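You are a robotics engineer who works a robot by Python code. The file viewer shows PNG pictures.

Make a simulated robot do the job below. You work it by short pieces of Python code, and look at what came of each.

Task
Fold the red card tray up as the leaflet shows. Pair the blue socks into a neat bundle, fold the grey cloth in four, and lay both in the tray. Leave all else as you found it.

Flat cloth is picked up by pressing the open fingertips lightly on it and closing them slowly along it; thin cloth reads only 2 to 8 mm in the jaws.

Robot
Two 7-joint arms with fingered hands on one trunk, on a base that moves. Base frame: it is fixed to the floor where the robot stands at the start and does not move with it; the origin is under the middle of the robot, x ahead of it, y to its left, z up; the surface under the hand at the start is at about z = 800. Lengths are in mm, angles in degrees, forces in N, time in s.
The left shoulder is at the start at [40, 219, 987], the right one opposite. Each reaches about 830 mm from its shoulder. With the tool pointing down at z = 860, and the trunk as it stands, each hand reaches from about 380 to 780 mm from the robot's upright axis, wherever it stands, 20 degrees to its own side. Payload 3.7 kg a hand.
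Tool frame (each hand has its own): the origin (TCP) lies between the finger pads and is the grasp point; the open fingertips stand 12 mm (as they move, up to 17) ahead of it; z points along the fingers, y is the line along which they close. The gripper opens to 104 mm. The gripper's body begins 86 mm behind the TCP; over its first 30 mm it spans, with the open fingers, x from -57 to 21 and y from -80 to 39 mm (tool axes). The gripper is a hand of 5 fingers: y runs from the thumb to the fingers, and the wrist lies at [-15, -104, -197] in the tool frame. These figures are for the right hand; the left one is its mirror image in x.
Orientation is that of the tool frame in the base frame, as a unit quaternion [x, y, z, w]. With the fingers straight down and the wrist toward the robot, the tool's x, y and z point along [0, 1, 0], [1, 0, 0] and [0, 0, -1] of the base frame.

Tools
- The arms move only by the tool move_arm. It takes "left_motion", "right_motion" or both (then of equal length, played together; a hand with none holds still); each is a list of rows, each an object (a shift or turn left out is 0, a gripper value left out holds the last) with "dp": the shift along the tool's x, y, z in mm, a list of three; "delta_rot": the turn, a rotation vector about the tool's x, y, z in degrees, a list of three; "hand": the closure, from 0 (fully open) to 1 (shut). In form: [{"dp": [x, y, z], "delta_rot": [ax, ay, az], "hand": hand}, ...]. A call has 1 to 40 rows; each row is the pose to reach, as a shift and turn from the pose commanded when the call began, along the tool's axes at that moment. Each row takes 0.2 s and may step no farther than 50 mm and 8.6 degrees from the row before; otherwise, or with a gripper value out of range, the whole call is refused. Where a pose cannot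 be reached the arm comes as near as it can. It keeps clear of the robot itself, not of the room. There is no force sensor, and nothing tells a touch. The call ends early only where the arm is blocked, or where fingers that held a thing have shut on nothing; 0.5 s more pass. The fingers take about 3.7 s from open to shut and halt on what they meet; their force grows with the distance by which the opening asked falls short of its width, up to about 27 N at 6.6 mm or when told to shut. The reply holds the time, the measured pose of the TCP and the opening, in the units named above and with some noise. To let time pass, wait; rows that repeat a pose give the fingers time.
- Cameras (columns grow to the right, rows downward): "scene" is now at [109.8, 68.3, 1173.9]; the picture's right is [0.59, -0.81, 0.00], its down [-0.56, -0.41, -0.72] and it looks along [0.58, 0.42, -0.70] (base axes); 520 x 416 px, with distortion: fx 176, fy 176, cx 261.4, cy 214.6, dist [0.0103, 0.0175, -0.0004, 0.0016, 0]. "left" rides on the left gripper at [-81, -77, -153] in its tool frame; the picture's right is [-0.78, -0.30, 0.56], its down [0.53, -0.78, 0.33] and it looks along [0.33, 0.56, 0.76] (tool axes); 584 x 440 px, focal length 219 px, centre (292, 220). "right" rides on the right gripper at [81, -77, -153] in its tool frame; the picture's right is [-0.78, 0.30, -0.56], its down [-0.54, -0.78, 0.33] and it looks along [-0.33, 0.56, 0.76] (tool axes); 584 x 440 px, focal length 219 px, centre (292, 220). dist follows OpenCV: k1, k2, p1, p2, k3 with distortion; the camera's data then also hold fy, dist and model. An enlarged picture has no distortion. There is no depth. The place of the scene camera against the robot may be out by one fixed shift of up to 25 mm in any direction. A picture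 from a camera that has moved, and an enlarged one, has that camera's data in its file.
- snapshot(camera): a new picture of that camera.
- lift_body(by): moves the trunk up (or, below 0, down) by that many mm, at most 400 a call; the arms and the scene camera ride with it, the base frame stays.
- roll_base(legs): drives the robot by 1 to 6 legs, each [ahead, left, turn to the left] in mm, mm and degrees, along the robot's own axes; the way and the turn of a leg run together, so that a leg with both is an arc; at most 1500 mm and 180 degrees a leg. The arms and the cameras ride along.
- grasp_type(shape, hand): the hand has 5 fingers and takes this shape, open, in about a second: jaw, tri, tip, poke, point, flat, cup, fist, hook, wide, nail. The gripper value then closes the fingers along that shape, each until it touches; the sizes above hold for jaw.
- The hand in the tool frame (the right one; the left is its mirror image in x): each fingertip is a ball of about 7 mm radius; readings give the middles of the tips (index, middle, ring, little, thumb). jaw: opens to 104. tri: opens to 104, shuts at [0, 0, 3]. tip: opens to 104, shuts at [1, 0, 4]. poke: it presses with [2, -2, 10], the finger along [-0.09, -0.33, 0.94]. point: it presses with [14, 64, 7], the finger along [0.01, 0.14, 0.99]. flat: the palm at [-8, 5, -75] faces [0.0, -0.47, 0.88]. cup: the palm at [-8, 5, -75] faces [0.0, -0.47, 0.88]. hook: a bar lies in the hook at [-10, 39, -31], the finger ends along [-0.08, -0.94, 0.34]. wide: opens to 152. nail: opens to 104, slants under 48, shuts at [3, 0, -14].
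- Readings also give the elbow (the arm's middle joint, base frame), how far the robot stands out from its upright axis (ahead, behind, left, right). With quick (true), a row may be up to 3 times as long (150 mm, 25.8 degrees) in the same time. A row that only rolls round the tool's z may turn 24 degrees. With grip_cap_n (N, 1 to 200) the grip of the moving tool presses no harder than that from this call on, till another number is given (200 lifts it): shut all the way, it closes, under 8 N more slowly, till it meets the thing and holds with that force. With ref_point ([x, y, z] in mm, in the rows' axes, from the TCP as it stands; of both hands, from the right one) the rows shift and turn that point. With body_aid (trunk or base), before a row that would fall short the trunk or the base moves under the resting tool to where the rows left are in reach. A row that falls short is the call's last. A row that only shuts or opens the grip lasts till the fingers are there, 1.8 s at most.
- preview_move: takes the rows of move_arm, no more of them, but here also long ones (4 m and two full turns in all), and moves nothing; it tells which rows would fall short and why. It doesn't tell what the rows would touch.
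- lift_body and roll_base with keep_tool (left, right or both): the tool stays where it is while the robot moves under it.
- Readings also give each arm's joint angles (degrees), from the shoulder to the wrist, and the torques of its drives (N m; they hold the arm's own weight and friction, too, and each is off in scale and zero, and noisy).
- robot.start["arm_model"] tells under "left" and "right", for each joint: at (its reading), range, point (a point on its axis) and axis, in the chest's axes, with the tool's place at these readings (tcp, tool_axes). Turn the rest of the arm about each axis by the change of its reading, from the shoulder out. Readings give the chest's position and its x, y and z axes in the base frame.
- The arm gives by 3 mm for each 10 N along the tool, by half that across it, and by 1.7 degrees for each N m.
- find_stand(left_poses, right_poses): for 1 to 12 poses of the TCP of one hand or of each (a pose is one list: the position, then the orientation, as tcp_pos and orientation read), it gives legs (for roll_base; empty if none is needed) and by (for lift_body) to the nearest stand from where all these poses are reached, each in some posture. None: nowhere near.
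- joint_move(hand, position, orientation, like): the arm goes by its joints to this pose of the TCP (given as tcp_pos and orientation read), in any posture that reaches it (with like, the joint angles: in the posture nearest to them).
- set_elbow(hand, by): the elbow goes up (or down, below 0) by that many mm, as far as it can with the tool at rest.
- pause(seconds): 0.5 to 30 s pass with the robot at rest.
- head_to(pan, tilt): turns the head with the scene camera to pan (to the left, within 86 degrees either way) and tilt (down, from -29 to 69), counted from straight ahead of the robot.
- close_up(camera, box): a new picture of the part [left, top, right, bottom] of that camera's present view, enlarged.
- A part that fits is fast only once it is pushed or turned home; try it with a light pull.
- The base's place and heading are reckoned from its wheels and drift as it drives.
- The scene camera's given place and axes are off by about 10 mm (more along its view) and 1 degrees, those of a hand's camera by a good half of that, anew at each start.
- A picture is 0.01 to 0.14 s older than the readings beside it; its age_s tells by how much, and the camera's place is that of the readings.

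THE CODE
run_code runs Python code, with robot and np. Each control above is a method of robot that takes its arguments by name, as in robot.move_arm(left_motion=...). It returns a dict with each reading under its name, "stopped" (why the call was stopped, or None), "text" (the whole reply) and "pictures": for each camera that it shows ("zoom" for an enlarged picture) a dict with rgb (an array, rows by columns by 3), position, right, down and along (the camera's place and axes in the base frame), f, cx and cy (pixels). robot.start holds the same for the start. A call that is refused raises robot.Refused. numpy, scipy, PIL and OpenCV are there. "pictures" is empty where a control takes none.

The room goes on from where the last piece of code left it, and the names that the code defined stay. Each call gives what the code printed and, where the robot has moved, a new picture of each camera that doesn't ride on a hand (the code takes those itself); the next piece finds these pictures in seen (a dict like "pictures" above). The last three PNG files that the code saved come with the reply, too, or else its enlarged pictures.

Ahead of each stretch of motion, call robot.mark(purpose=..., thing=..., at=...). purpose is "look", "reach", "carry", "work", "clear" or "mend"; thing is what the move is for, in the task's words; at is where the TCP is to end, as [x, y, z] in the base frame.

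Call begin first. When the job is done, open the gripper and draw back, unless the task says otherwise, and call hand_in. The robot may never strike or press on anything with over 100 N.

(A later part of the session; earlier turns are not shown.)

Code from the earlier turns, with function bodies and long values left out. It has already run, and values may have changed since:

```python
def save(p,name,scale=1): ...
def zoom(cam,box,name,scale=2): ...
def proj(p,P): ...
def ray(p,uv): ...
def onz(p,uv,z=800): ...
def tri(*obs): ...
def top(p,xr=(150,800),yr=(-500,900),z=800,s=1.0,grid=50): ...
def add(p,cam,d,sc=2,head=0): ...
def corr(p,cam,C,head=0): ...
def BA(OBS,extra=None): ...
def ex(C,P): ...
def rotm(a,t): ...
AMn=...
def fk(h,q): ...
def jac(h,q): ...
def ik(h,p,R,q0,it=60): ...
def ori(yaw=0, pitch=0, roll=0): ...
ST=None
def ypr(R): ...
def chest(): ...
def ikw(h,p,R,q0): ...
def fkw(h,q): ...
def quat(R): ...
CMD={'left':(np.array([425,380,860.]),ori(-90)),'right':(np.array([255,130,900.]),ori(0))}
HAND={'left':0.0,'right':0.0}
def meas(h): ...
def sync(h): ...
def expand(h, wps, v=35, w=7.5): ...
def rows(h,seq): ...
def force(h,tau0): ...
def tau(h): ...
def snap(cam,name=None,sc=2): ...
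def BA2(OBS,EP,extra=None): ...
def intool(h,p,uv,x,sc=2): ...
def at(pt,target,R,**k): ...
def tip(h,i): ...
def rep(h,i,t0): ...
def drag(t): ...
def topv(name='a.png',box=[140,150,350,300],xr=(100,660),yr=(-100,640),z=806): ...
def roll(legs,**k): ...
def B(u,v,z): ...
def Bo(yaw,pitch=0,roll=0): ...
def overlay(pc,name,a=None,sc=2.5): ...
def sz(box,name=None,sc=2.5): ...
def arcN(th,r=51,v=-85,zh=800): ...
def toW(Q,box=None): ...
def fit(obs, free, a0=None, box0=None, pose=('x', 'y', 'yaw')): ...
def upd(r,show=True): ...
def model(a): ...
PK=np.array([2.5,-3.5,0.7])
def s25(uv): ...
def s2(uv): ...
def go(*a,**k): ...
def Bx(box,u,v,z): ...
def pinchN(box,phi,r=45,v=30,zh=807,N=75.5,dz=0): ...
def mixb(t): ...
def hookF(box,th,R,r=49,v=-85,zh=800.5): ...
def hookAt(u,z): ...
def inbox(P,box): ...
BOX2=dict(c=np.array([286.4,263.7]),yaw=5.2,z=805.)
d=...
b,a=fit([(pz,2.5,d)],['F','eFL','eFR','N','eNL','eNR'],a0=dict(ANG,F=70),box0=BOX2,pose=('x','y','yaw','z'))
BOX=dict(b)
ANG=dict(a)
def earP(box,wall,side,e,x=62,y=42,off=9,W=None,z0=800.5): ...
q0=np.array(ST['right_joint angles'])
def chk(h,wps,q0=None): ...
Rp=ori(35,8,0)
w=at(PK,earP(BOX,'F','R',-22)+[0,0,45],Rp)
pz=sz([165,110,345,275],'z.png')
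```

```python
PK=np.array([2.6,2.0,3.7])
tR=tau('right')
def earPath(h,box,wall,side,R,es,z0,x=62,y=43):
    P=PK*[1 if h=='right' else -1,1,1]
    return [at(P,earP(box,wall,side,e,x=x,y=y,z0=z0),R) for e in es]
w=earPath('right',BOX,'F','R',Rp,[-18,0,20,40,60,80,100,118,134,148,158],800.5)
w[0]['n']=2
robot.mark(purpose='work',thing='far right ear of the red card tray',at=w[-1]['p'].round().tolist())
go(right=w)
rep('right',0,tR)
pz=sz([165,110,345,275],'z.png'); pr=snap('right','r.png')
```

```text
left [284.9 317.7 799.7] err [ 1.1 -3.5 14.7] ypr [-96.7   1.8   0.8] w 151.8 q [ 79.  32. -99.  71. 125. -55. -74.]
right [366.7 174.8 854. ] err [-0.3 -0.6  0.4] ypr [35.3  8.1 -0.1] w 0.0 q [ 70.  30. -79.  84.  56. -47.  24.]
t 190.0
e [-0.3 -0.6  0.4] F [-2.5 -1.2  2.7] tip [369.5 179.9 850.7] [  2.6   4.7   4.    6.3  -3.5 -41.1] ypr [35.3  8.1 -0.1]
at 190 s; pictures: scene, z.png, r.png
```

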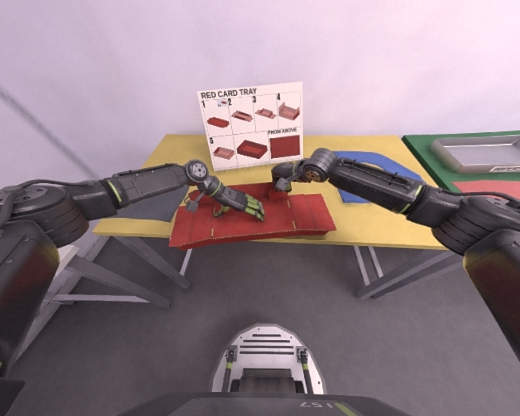

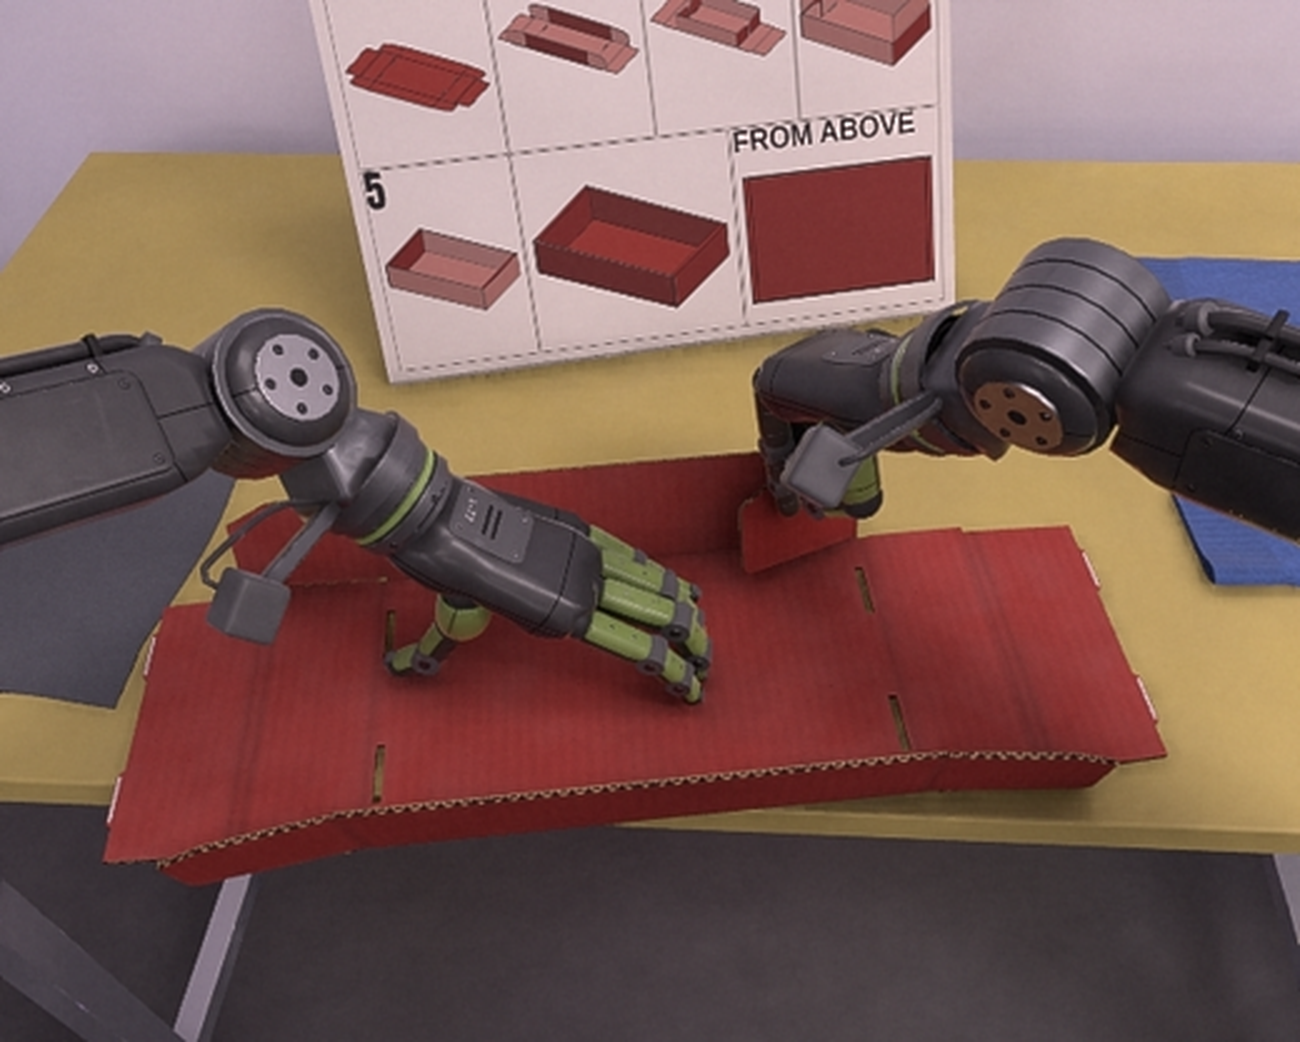

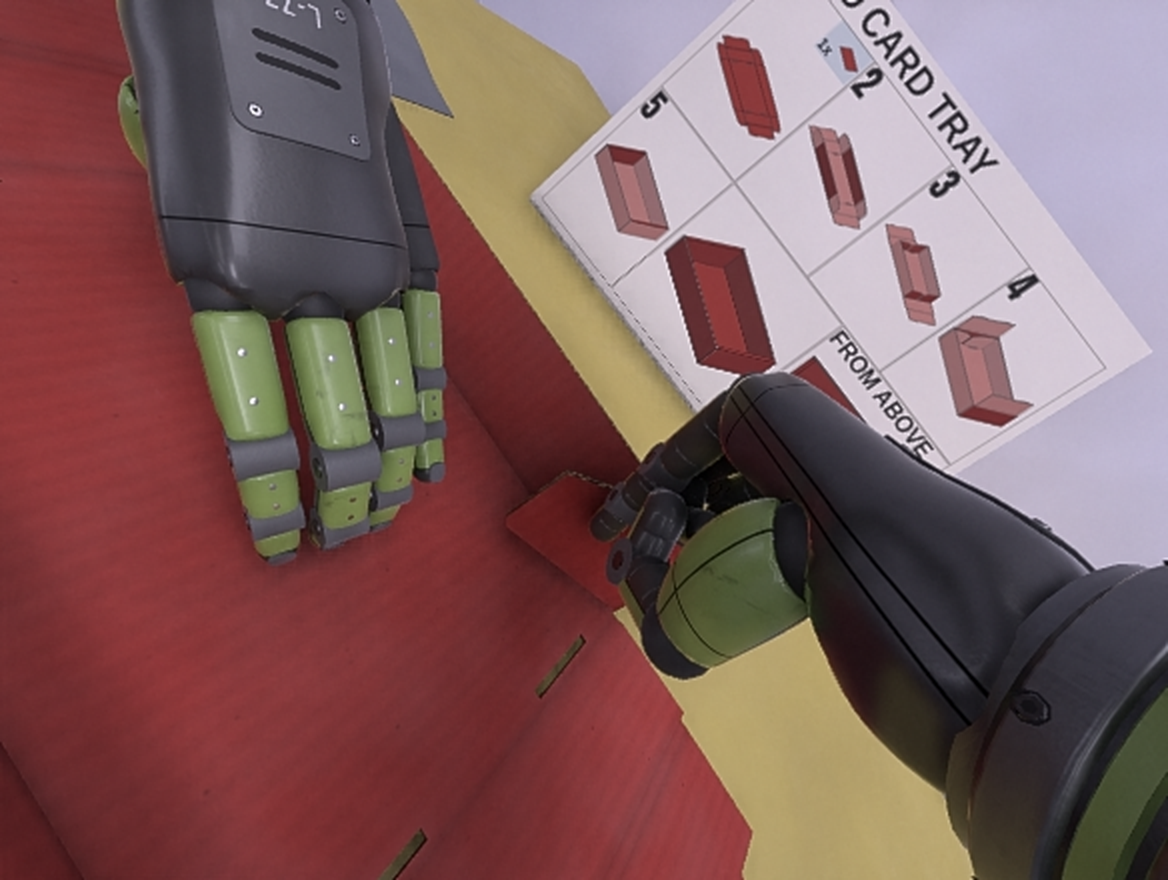

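```python
back=earPath('right',BOX,'F','R',Rp,[135,110,85],800.5)
Rp2=ori(45,8,0)
s=earPath('right',BOX,'N','R',Rp2,[-28],800.5)[0]
up1=dict(p=earPath('right',BOX,'F','R',Rp,[62],800.5)[0]['p']+[-8,-4,22],R=Rp)
mid=dict(p=Bx(BOX,-40,-203,884),R=ori(40,8,0))
robot.mark(purpose='reach',thing='near right ear of the red card tray',at=s['p'].round().tolist())
go(right=back+[up1,mid,dict(p=s['p']+[12,0,42],R=Rp2),dict(p=s['p']+[0,0,25],R=Rp2),s])
pz=sz([165,110,345,275],'z.png'); pr=snap('right','r.png')
```

```text
left [284.6 317.6 799.8] err [ 0.8 -3.6 14.8] ypr [-96.7   1.9   0.9] w 151.8 q [ 79.  32. -99.  71. 125. -55. -74.]
right [167.2  51.4 836.3] err [ 1.1 -0.6  0.8] ypr [45.1  8.2  0.2] w 0.0 q [ 58.  70. -81. 127.  54. -37.  21.]
t 193.6
at 194 s; pictures: scene, z.png, r.png
```

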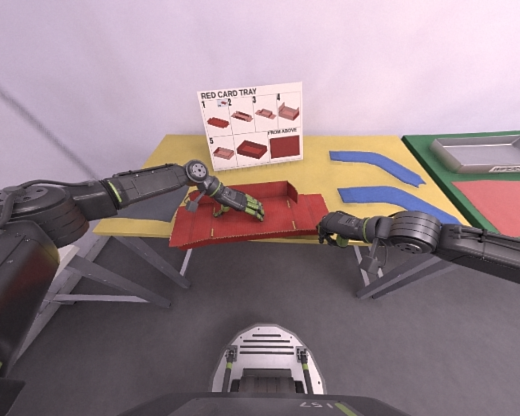

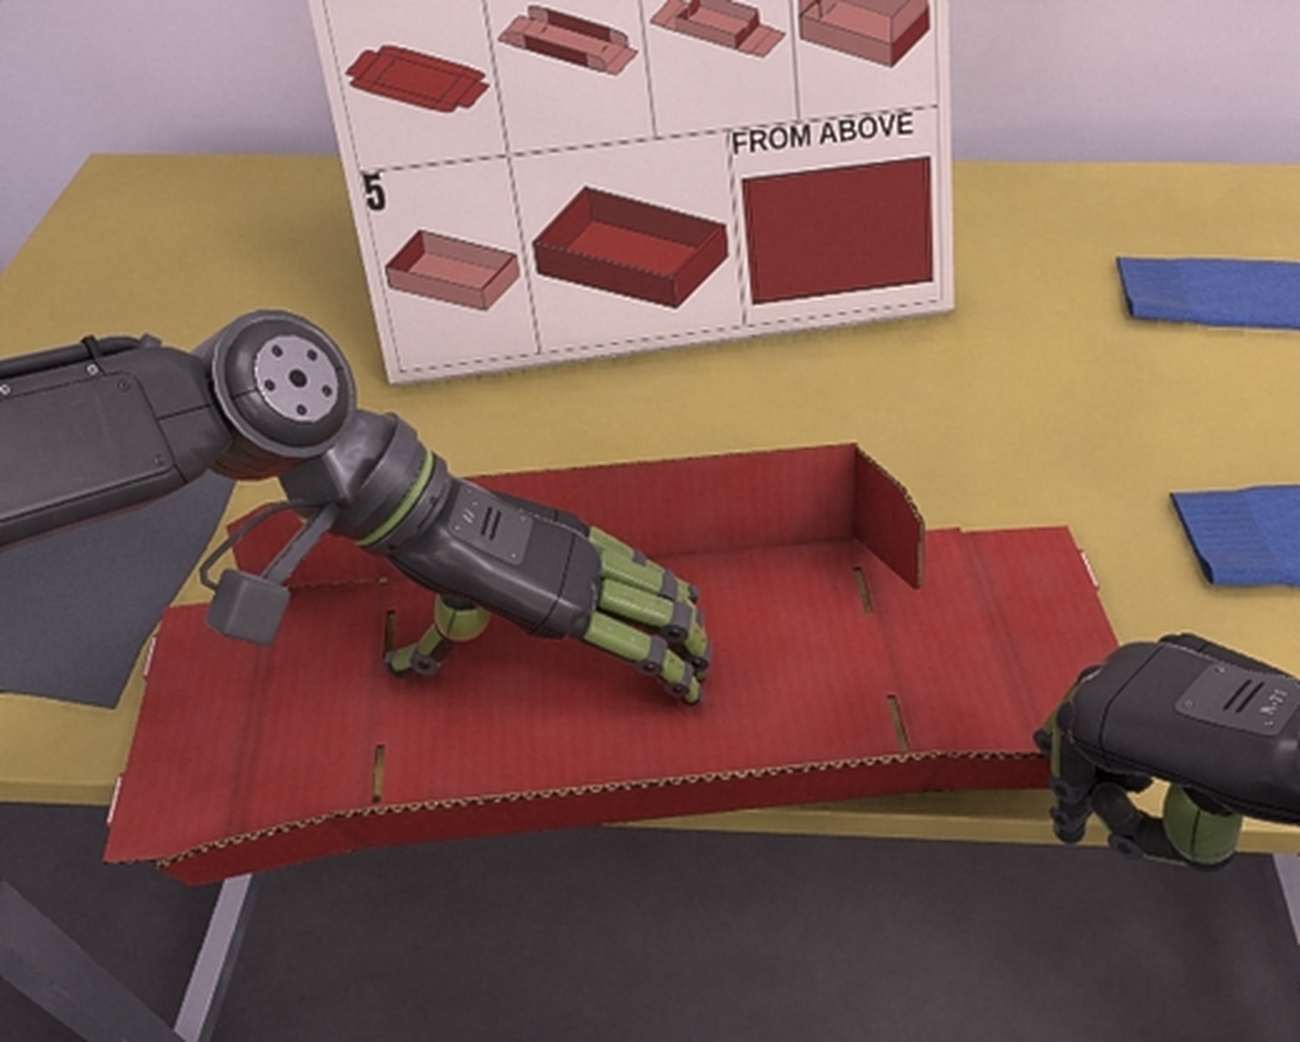

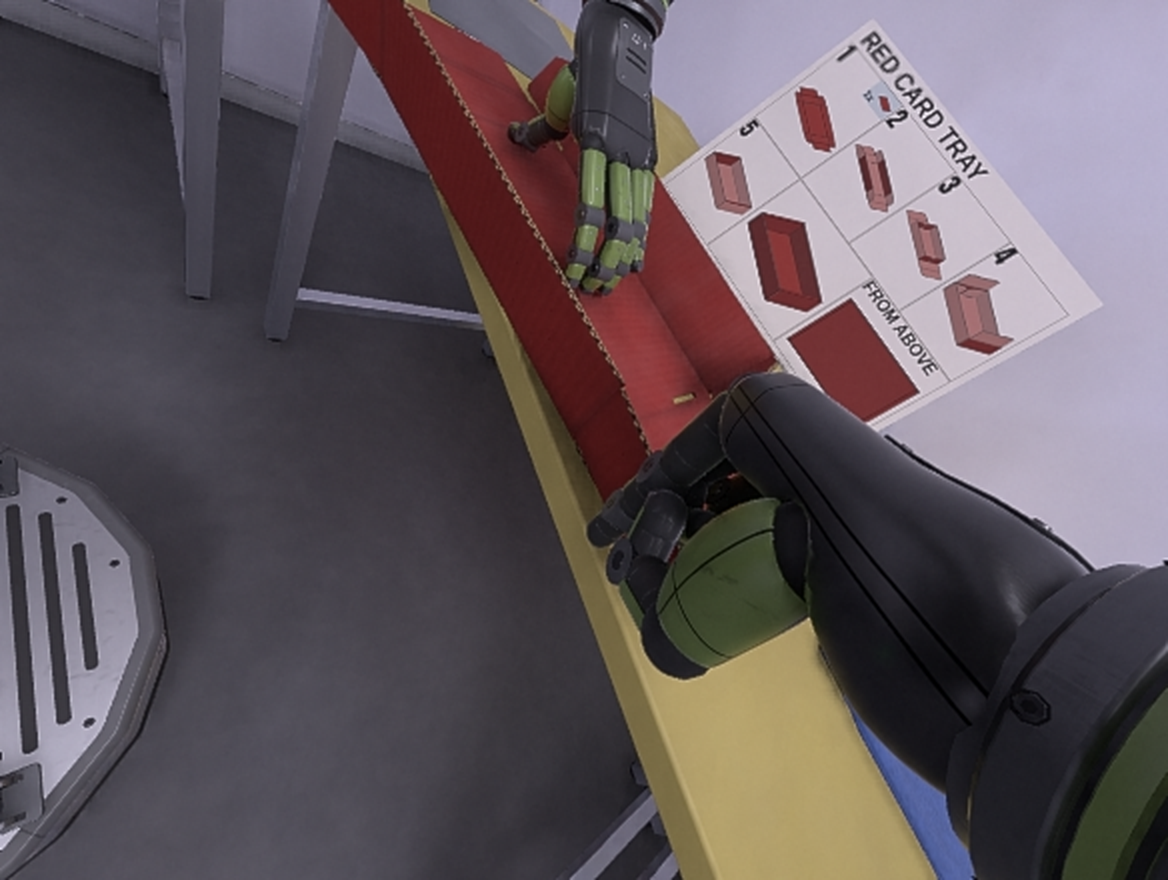

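```python
tR=tau('right')
w=earPath('right',BOX,'N','R',Rp2,[-8,12,34,56,78,100,118,134,148,160],800.5,y=44)
robot.mark(purpose='work',thing='near right ear of the red card tray',at=w[-1]['p'].round().tolist())
go(right=w)
rep('right',0,tR)
pz=sz([165,110,345,275],'z.png'); pr=snap('right','r.png'); pl=snap('left','l.png')
```

```text
left [285.  317.8 799.7] err [ 1.2 -3.4 14.7] ypr [-96.7   1.6   0.8] w 152.1 q [ 79.  32. -99.  71. 125. -55. -74.]
right [220.9 162.3 855.2] err [ 0.5 -0.8  1. ] ypr [45.1  8.   0.1] w 0.0 q [ 65.  46. -80. 118.  48. -50.  33.]
t 196.1
e [ 0.5 -0.8  1. ] F [-1.1 -1.  -3.4] tip [224.3 167.9 850.8] [  1.6   5.7   5.2   6.3  -3.5 -41.1] ypr [45.1  8.   0.1]
at 196 s; pictures: scene, z.png, r.png, l.png
```

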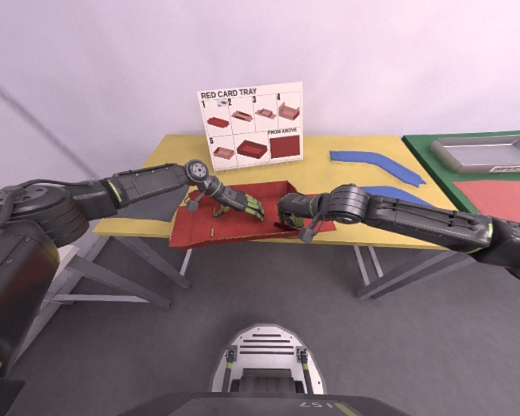

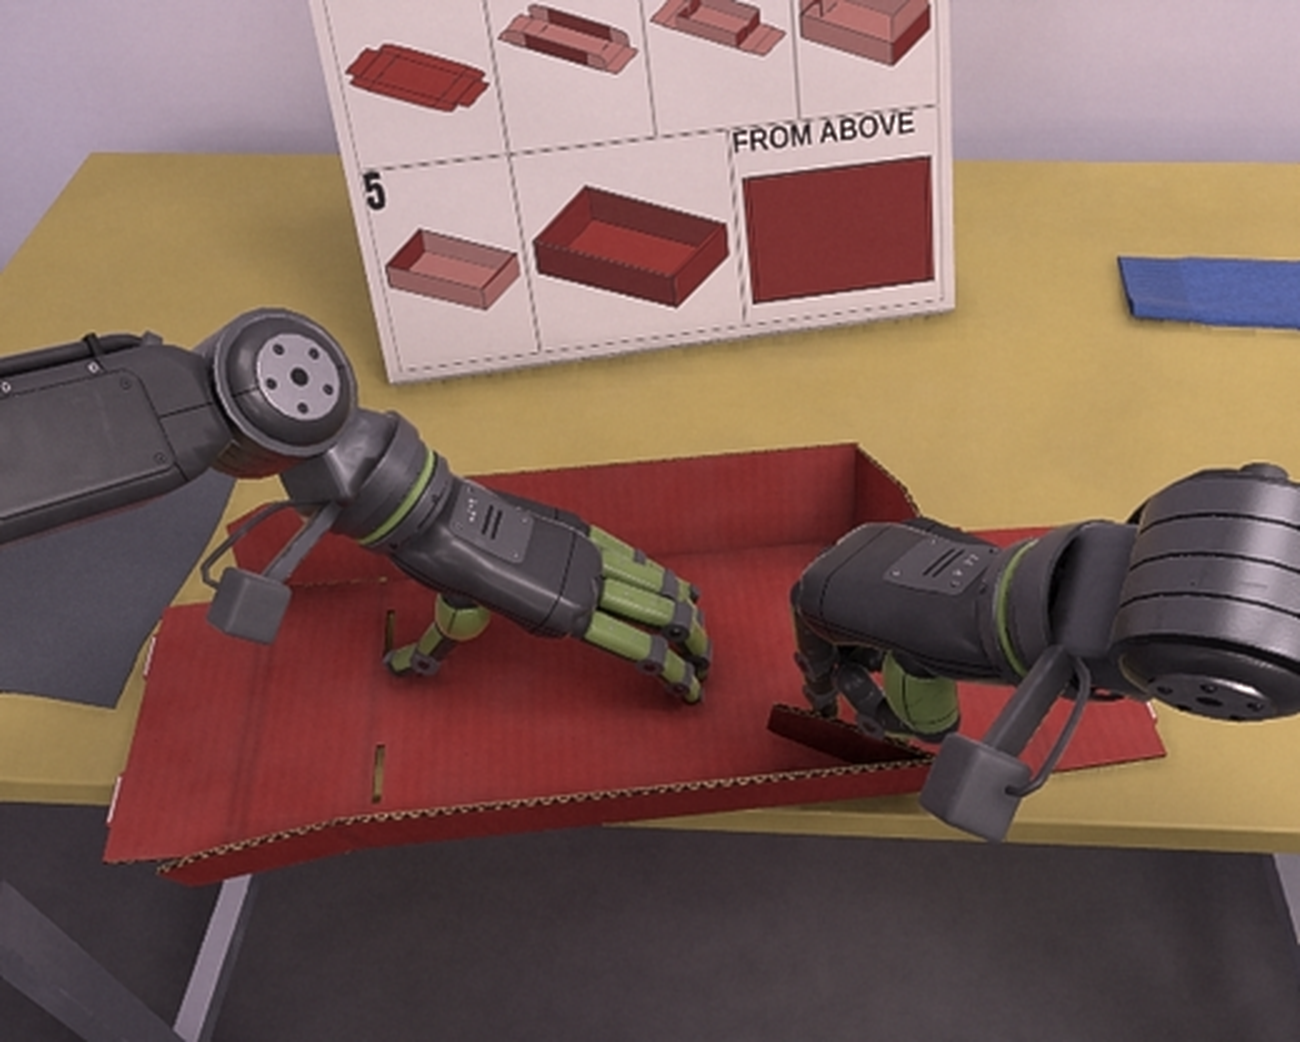

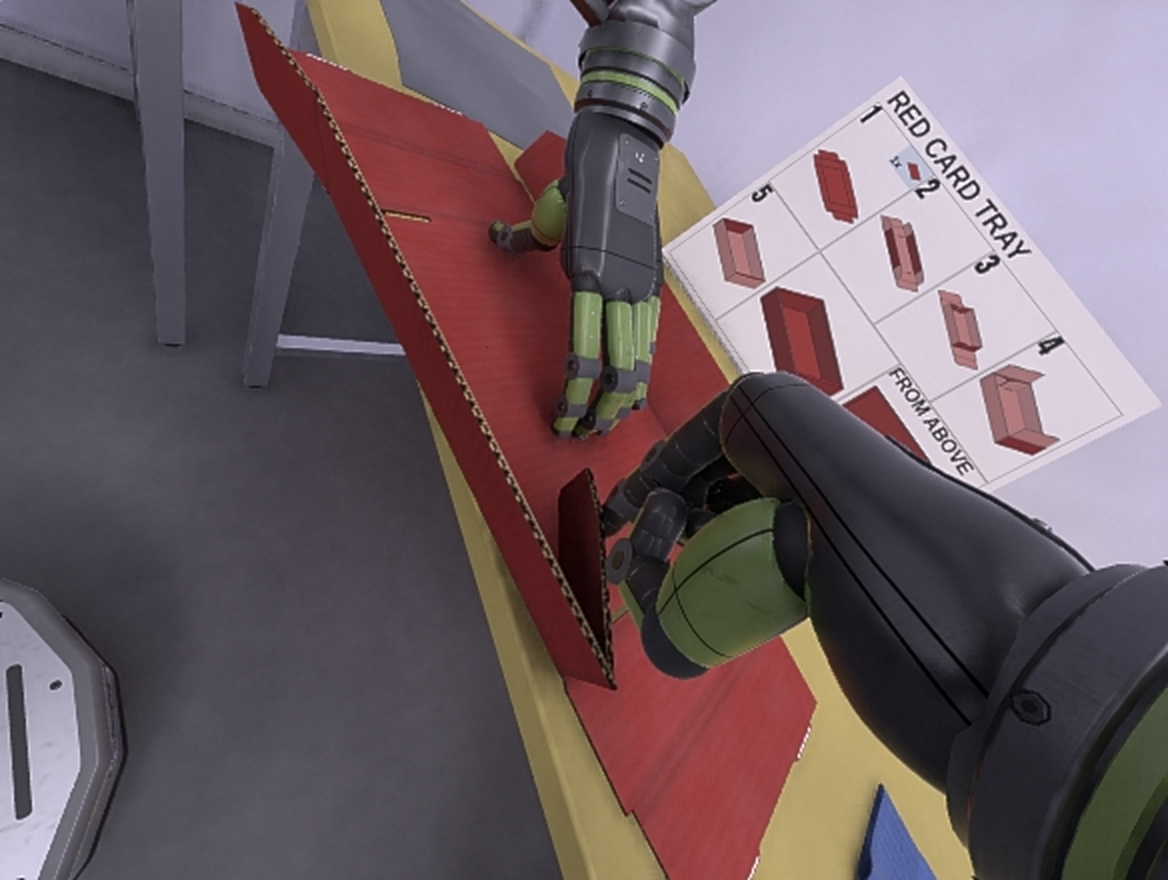

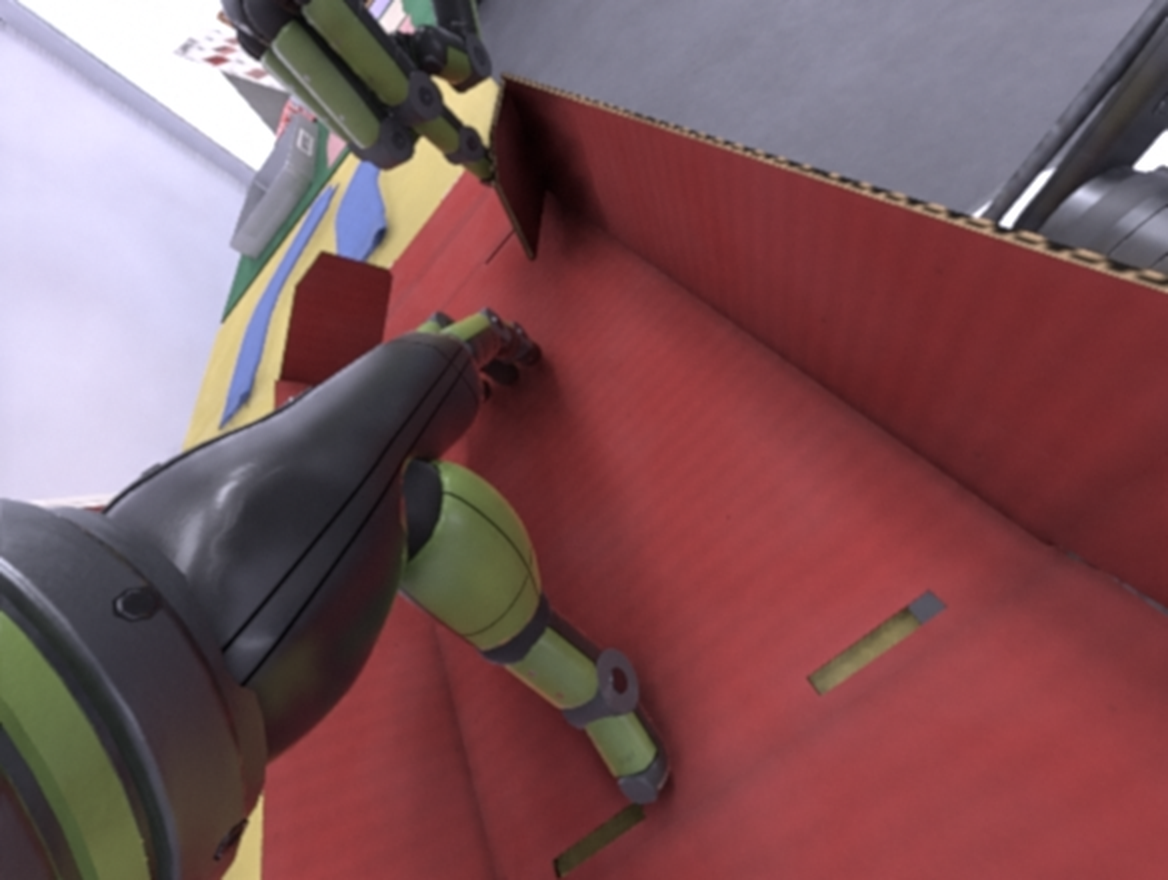

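```python
back=earPath('right',BOX,'N','R',Rp2,[135,110,85],800.5)
up1=dict(p=earPath('right',BOX,'N','R',Rp2,[68],800.5)[0]['p']+[0,0,26],R=Rp2)
RH=Bo(100,0,0)
hold=dict(p=Bx(BOX,5,-48,886),R=RH)
PKL=PK*[-1,1,1]
RpL=ori(-28,8,0)
sL=at(PKL,earP(BOX,'F','L',-22,z0=808.5)+[0,0,50],RpL)
pL,RL=CMD['left']
chk('right',[hold,dict(p=Bx(BOX,5,-48,790),R=RH)]); chk('left',[sL]+earPath('left',BOX,'F','L',RpL,[-20,155],808.5)+earPath('left',BOX,'N','L',ori(-45,8,0),[-28,60,155],808.5))
robot.mark(purpose='reach',thing='far left ear and floor of the red card tray',at=sL['p'].round().tolist())
go(left=[dict(p=[pL[0],pL[1],812],R=RL),dict(p=[pL[0],pL[1],850],R=RL,v=45),dict(p=[pL[0]+3,pL[1]+15,885],R=ori(-91,0,0),v=45),dict(p=(np.r_[pL[:2],905]+sL['p'])/2,R=ori(-60,4,0)),sL],
   right=back+[up1,dict(p=Bx(BOX,-25,-120,890),R=ori(72,4,0)),hold])
upd(robot.grasp_type(shape='wide',hand='right'),False); HAND['right']=0; sync('right')
upd(robot.grasp_type(shape='poke',hand='left'),False); HAND['left']=0; sync('left')
print(ST['left_fingertips'],ST['right_fingertips'])
pz=sz([165,110,345,275],'z.png'); pr=snap('right','r.png'); pl=snap('left','l.png')
```

```text
[296. 217. 886.] [ 75.  15. -71.  61. 103. -79. -65.] [np.float64(0.0), np.float64(36.1), array([ 341.6, -285.8,  -76. ])]
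   [296. 217. 790.] [ 64.  11. -68.  53.  95. -75. -74.] [np.float64(0.0), np.float64(34.5), array([ 326.9, -266. , -128.7])]
   [401. 479. 894.] [ 78.  50. -83.  78.  83. -41.  -0.] [np.float64(0.0), np.float64(63.9), array([253.2, 448.5, -40.7])]
   [399. 480. 846.] [ 66.  48. -72.  76.  77. -41.  -3.] [np.float64(0.0), np.float64(68.1), array([248.2, 440.7, -84.9])]
   [347. 367. 862.] [ 64.  44. -70.  96.  53. -51.  27.] [np.float64(0.0), np.float64(48.2), array([258.6, 424. , -99.8])]
   [131. 451. 844.] [ 43.  84. -68. 132.  64. -30.   9.] [np.float64(0.0), np.float64(12.3), array([ 80.2, 530.5, -30.3])]
   [215. 447. 866.] [ 49.  71. -61. 117.  76. -42.  -2.] [np.float64(0.0), np.float64(26.7), array([135.5, 511.9, -68.2])]
   [209. 354. 862.] [ 50.  57. -62. 122.  56. -51.  18.] [np.float64(0.0), np.float64(21.9), array([ 188.5,  474.3, -111.1])]
left [401.1 479.8 894.2] err [ 0.5  1.1 -0.1] ypr [-28.    8.1  -0.2] w 152.1 q [ 100.   48. -118.   80.  100.  -26.    0.]
right [296.4 216.6 886.2] err [0.2 0.  0.2] ypr [105.3   0.1  -0. ] w 0.0 q [ 78.  17. -77.  63. 108. -76. -65.]
t 200.1
[[-2.3, 4.2, 3.7], [8.6, -4.1, -44.7], [25.2, -6.2, -49.0], [37.7, -9.2, -57.0], [-11.9, 0.3, -36.8]] [[5.9, 82.1, -15.4], [-10.6, 83.0, -12.3], [-27.7, 83.5, -17.7], [-46.8, 78.3, -37.9], [0.1, -83.9, -15.4]]
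at 203 s; pictures: scene, z.png, r.png, l.png
```

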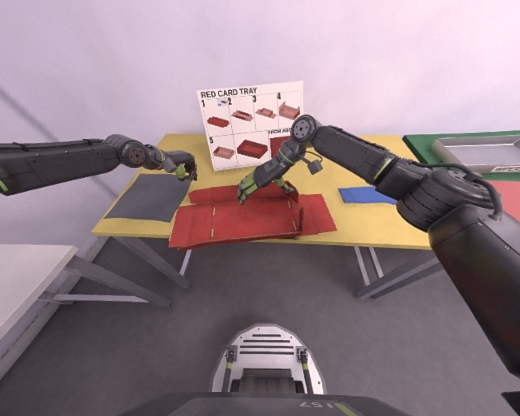

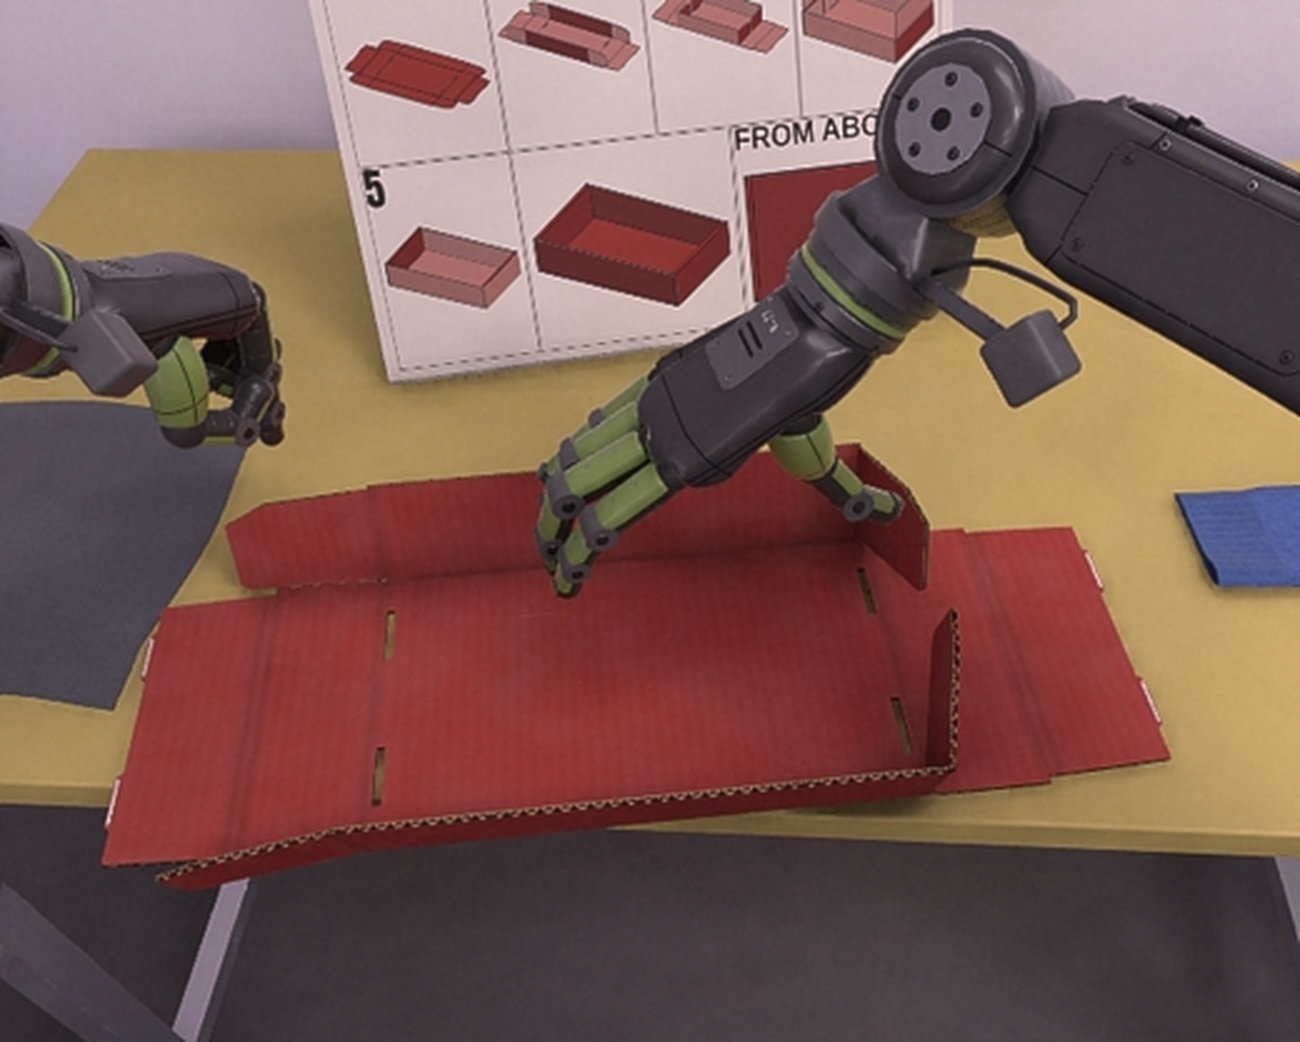

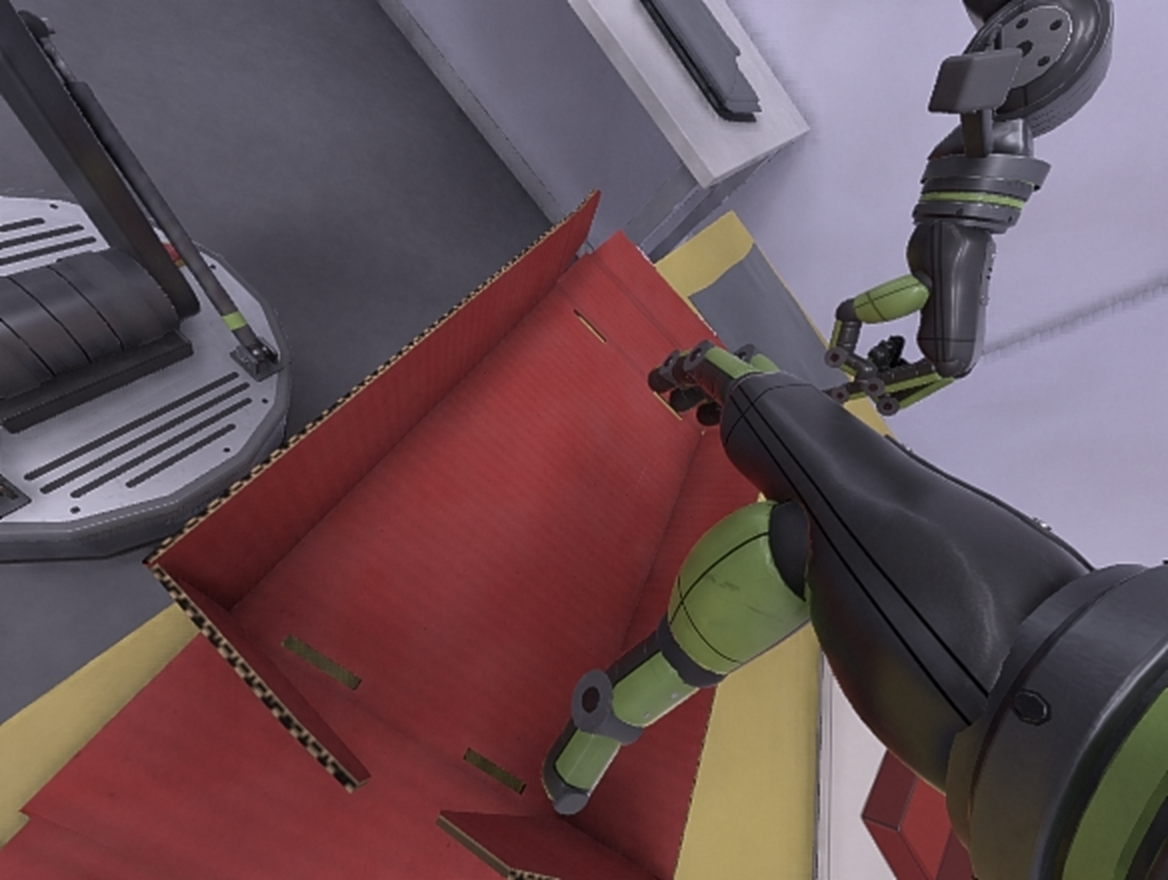

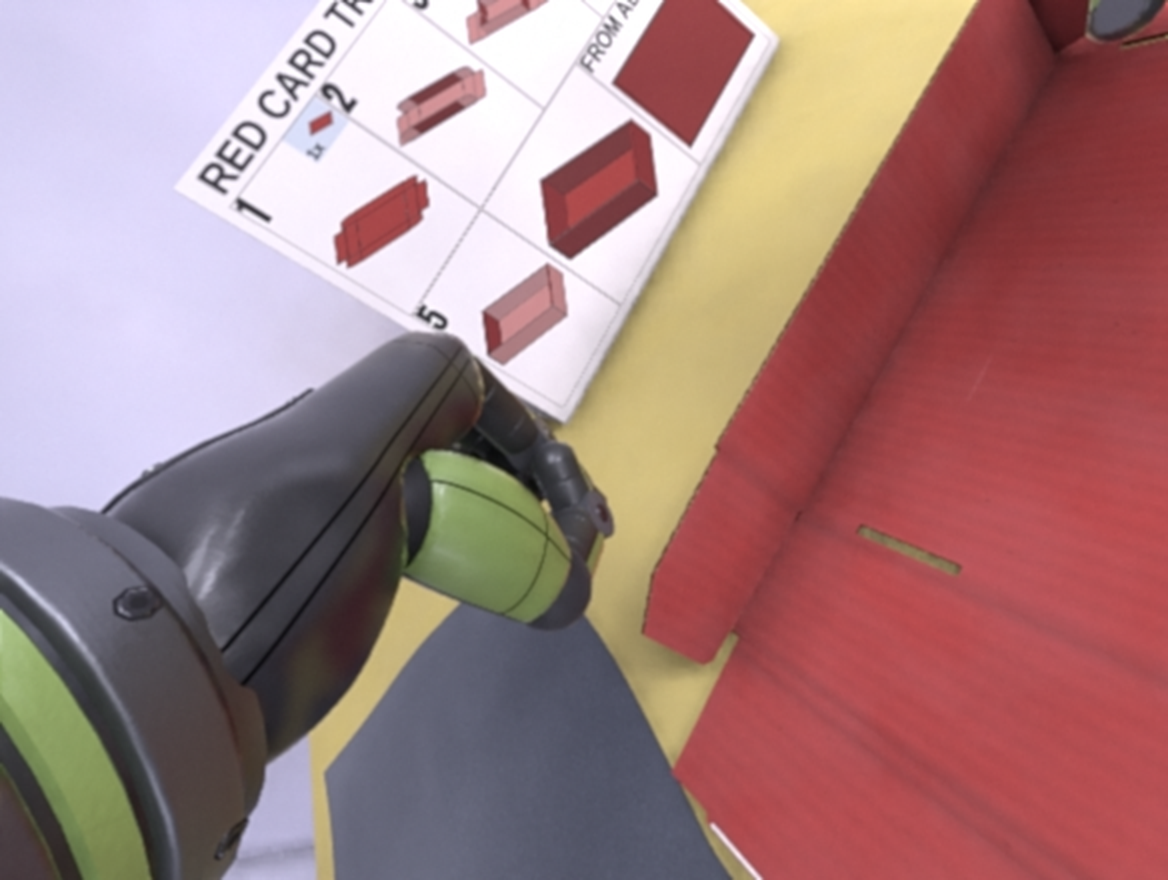

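```python
d={('slotLn',0):(384,747),('slotLn',1):(381,804),('slotLf',1):(394,611),('slotLf',0):(393,657),('slotRn',0):(893,698),('slotRn',1):(906,752),('slotRf',1):(858,569),('slotRf',0):(868,613),
('iL',3):(103,864),('iL',2):(162,608),('iR',3):(1170,758),('iR',2):(1073,527),('eFL',3):(226,527),('eFL',4):(264,505),('F',3):(860,444),('F',2):(369,487),('eNL',3):(156,878),('N',3):(954,768),('N',2):(330,833),('eFR',3):(929,520),('eNR',3):(954,610),('eFR',2):(925,588)}
b,a=fit([(pz,2.5,d)],['F','eFL','eFR','N','eNL','eNR'],a0=dict(ANG,eFR=72,eNR=72),box0=BOX,pose=('x','y','yaw','z'))
BOX=dict(b); ANG=dict(a)
print(ST['left_elbow'],ST['right_elbow'],AMn['left']['rng'])
PKL=np.array([-2.3,4.2,3.7])
def earPath(h,box,wall,side,R,es,z0,x=62,y=43):
    P=PK if h=='right' else PKL
    return [at(P,earP(box,wall,side,e,x=x,y=y,z0=z0),R) for e in es]
wF=earPath('left',BOX,'F','L',RpL,[-18,0,20,40,60,80,100,118,134,148,160],808.5)
RpL2=ori(-50,8,0)
r=go(left=wF+earPath('left',BOX,'N','L',RpL2,[-28,60,160],808.5),preview=True)
```

```text
rms px 1.55 {'c': [286.6, 263.7], 'yaw': 5.2, 'z': 802.5} {'N': 69.3, 'eNL': -7.0, 'eNR': 77.8, 'leaf': 0.0, 'F': 67.0, 'eFL': 0.6, 'eFR': 77.6}
[34.0, 669.0, 1167.1] [110.0, -70.0, 1075.9] [[ -66.  170.]
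 [ -23.  147.]
 [-147.  147.]
 [   2.  144.]
 [-164.  164.]
 [-115.  115.]
 [-172.  172.]]
every row is in reach
left fingertips at the last pose, as now bent (base frame): [[199.0, 346.0, 858.0], [198.0, 364.0, 906.0], [208.0, 377.0, 909.0], [216.0, 388.0, 917.0], [186.0, 346.0, 898.0]]
at 203 s; pictures: scene
```

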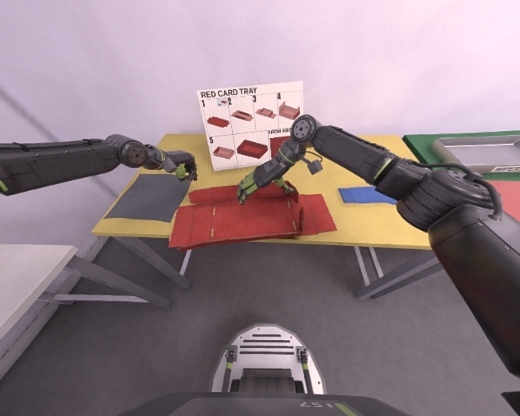

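```python
tL=tau('left'); tR=tau('right')
RpL=ori(-30,2,0)
wF=earPath('left',BOX,'F','L',RpL,[-18,0,20,40,60,80,100,118,134,148,158],808.5)
wF[0]['n']=4
HR=Bx(BOX,5,-48,782)
robot.mark(purpose='work',thing='far left ear of the red card tray',at=wF[-1]['p'].round().tolist())
go(left=wF,right=[dict(p=HR+[0,0,22],R=RH,n=2,v=45),dict(p=HR,R=RH,n=2)])
rep('right',1,tR); rep('left',0,tL)
pz=sz([165,110,345,275],'z.png'); pl=snap('left','l.png')
```

```text
left [355.  365.8 863.7] err [-0.2 -0.7 -0.3] ypr [-29.7   1.8   0.3] w 0.0 q [ 100.   38. -120.   90.   76.  -31.   35.]
right [295.8 217.  791.6] err [-0.1  0.7  9.6] ypr [105.5   0.8  -0.6] w 152.1 q [ 69.  14. -79.  55. 107. -69. -75.]
t 206.7
e [-0.1  0.7  9.6] F [-1.2 -2.4 18.4] tip [283.3 300.5 806.8] [  5.9  82.1 -15.4   0.2 -83.6 -15.9] ypr [105.5   0.8  -0.6]
e [-0.2 -0.7 -0.3] F [-2.2  0.1  2.2] tip [352.  364.1 861. ] [ -3.   -1.8   2.6  -6.   -4.  -40.8] ypr [-29.7   1.8   0.3]
at 207 s; pictures: scene, z.png, l.png
```

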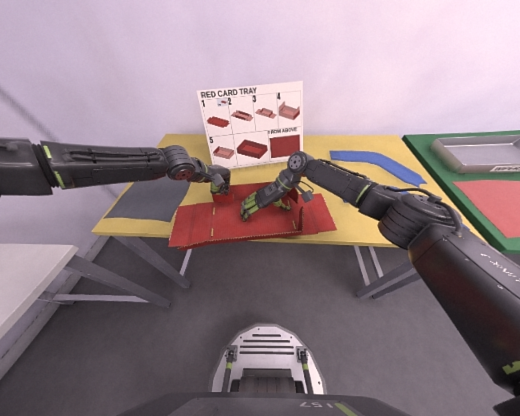

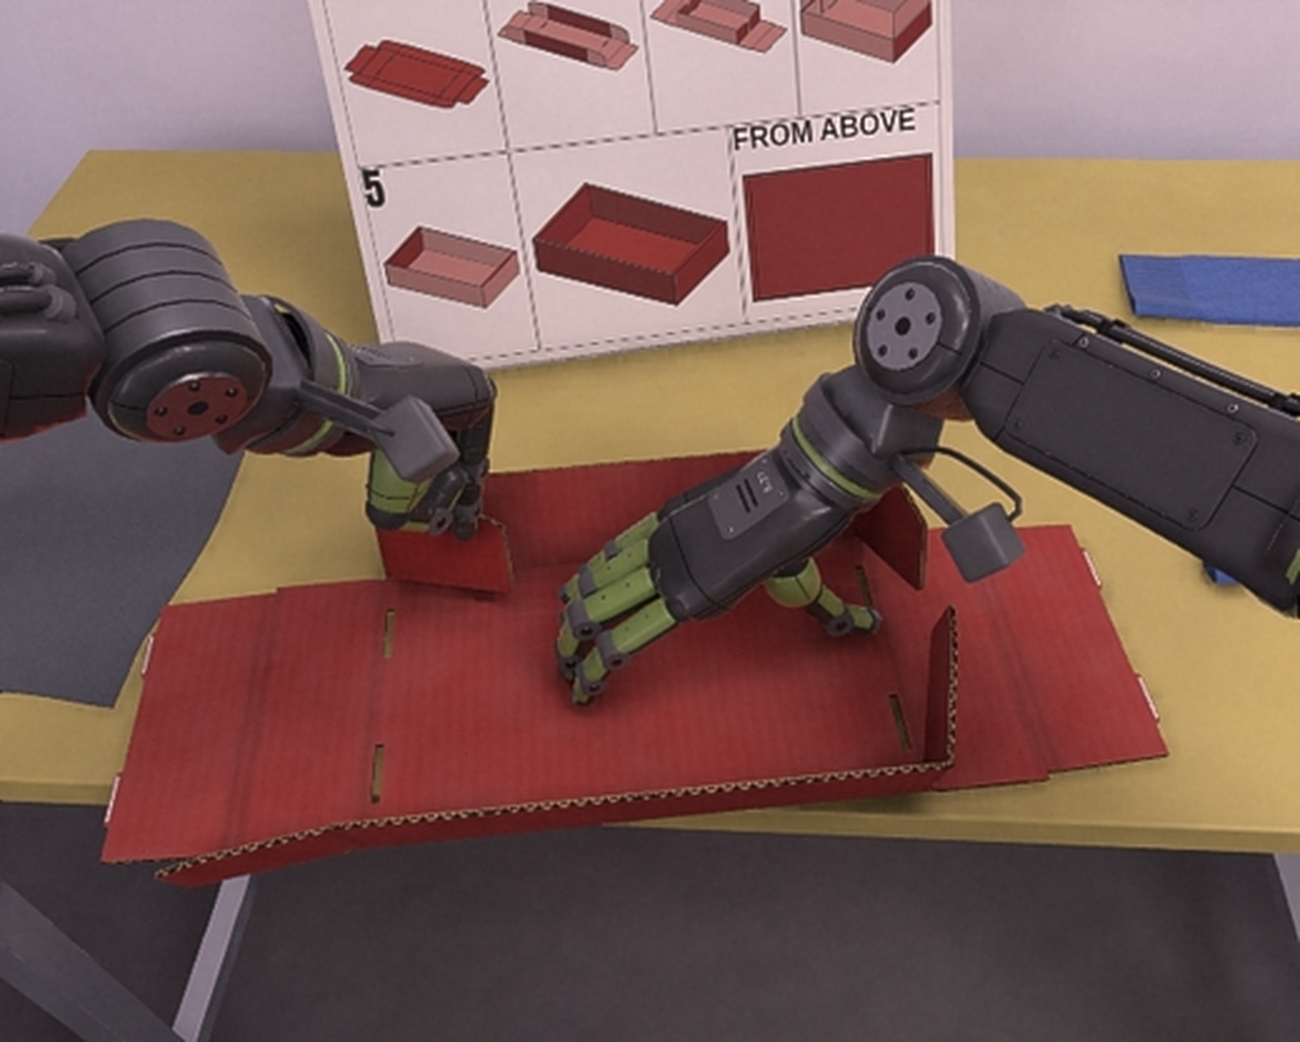

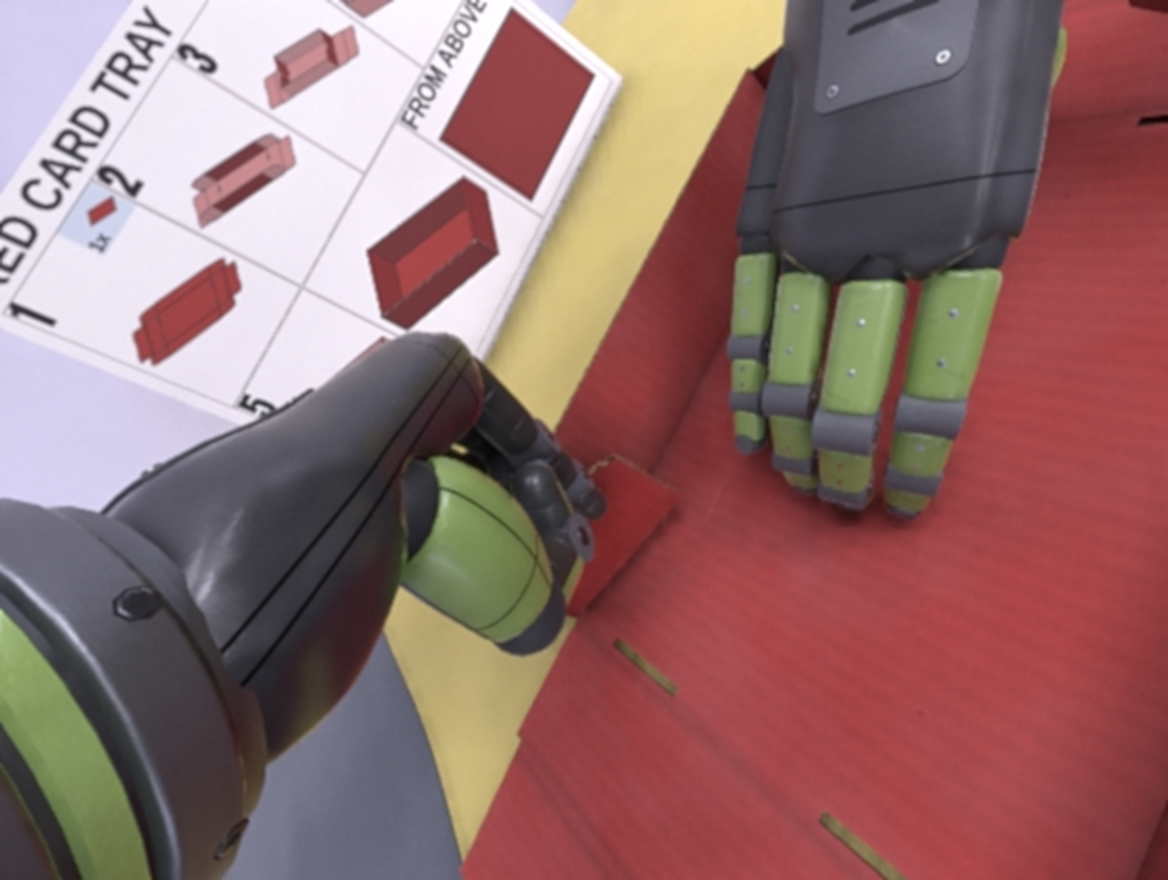

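```python
RpL2=ori(-50,0,0)
back=earPath('left',BOX,'F','L',RpL,[135,110,85],808.5)
s=earPath('left',BOX,'N','L',RpL2,[-28],808.5)[0]
up1=dict(p=earPath('left',BOX,'F','L',RpL,[62],808.5)[0]['p']+[-8,4,22],R=RpL)
mid=dict(p=Bx(BOX,-40,203,892),R=ori(-40,0,0))
w=earPath('left',BOX,'N','L',RpL2,[-8,12,34,56,78,100,118,134,148,160],808.5,y=44)
robot.mark(purpose='work',thing='near left ear of the red card tray',at=w[-1]['p'].round().tolist())
go(left=back+[up1,mid,dict(p=s['p']+[12,0,45],R=RpL2),dict(p=s['p']+[0,0,25],R=RpL2),dict(s,n=2)]+w)
rep('right',1,tR); rep('left',0,tL)
pz=sz([165,110,345,275],'z.png'); pl=snap('left','l.png')
```

```text
left [197.8 351.3 863. ] err [-0.3 -0.4 -0.8] ypr [-49.9  -0.1   0.4] w 0.0 q [  99.   53. -117.  120.   66.  -36.   29.]
right [295.8 217.8 791.9] err [-0.1  1.5  9.9] ypr [105.4   0.9  -0.5] w 152.1 q [ 69.  14. -79.  54. 107. -69. -75.]
t 212.1
e [-0.1  1.5  9.9] F [-1.5 -2.1 19.1] tip [283.8 300.3 806. ] [  5.9  82.1 -15.4   0.2 -83.6 -15.9] ypr [105.4   0.9  -0.5]
e [-0.3 -0.4 -0.8] F [-0.6  2.7  7.2] tip [198.2 347.9 858.3] [ -1.9   2.9   4.7  -5.4  -2.8 -40.9] ypr [-49.9  -0.1   0.4]
at 212 s; pictures: scene, z.png, l.png
```

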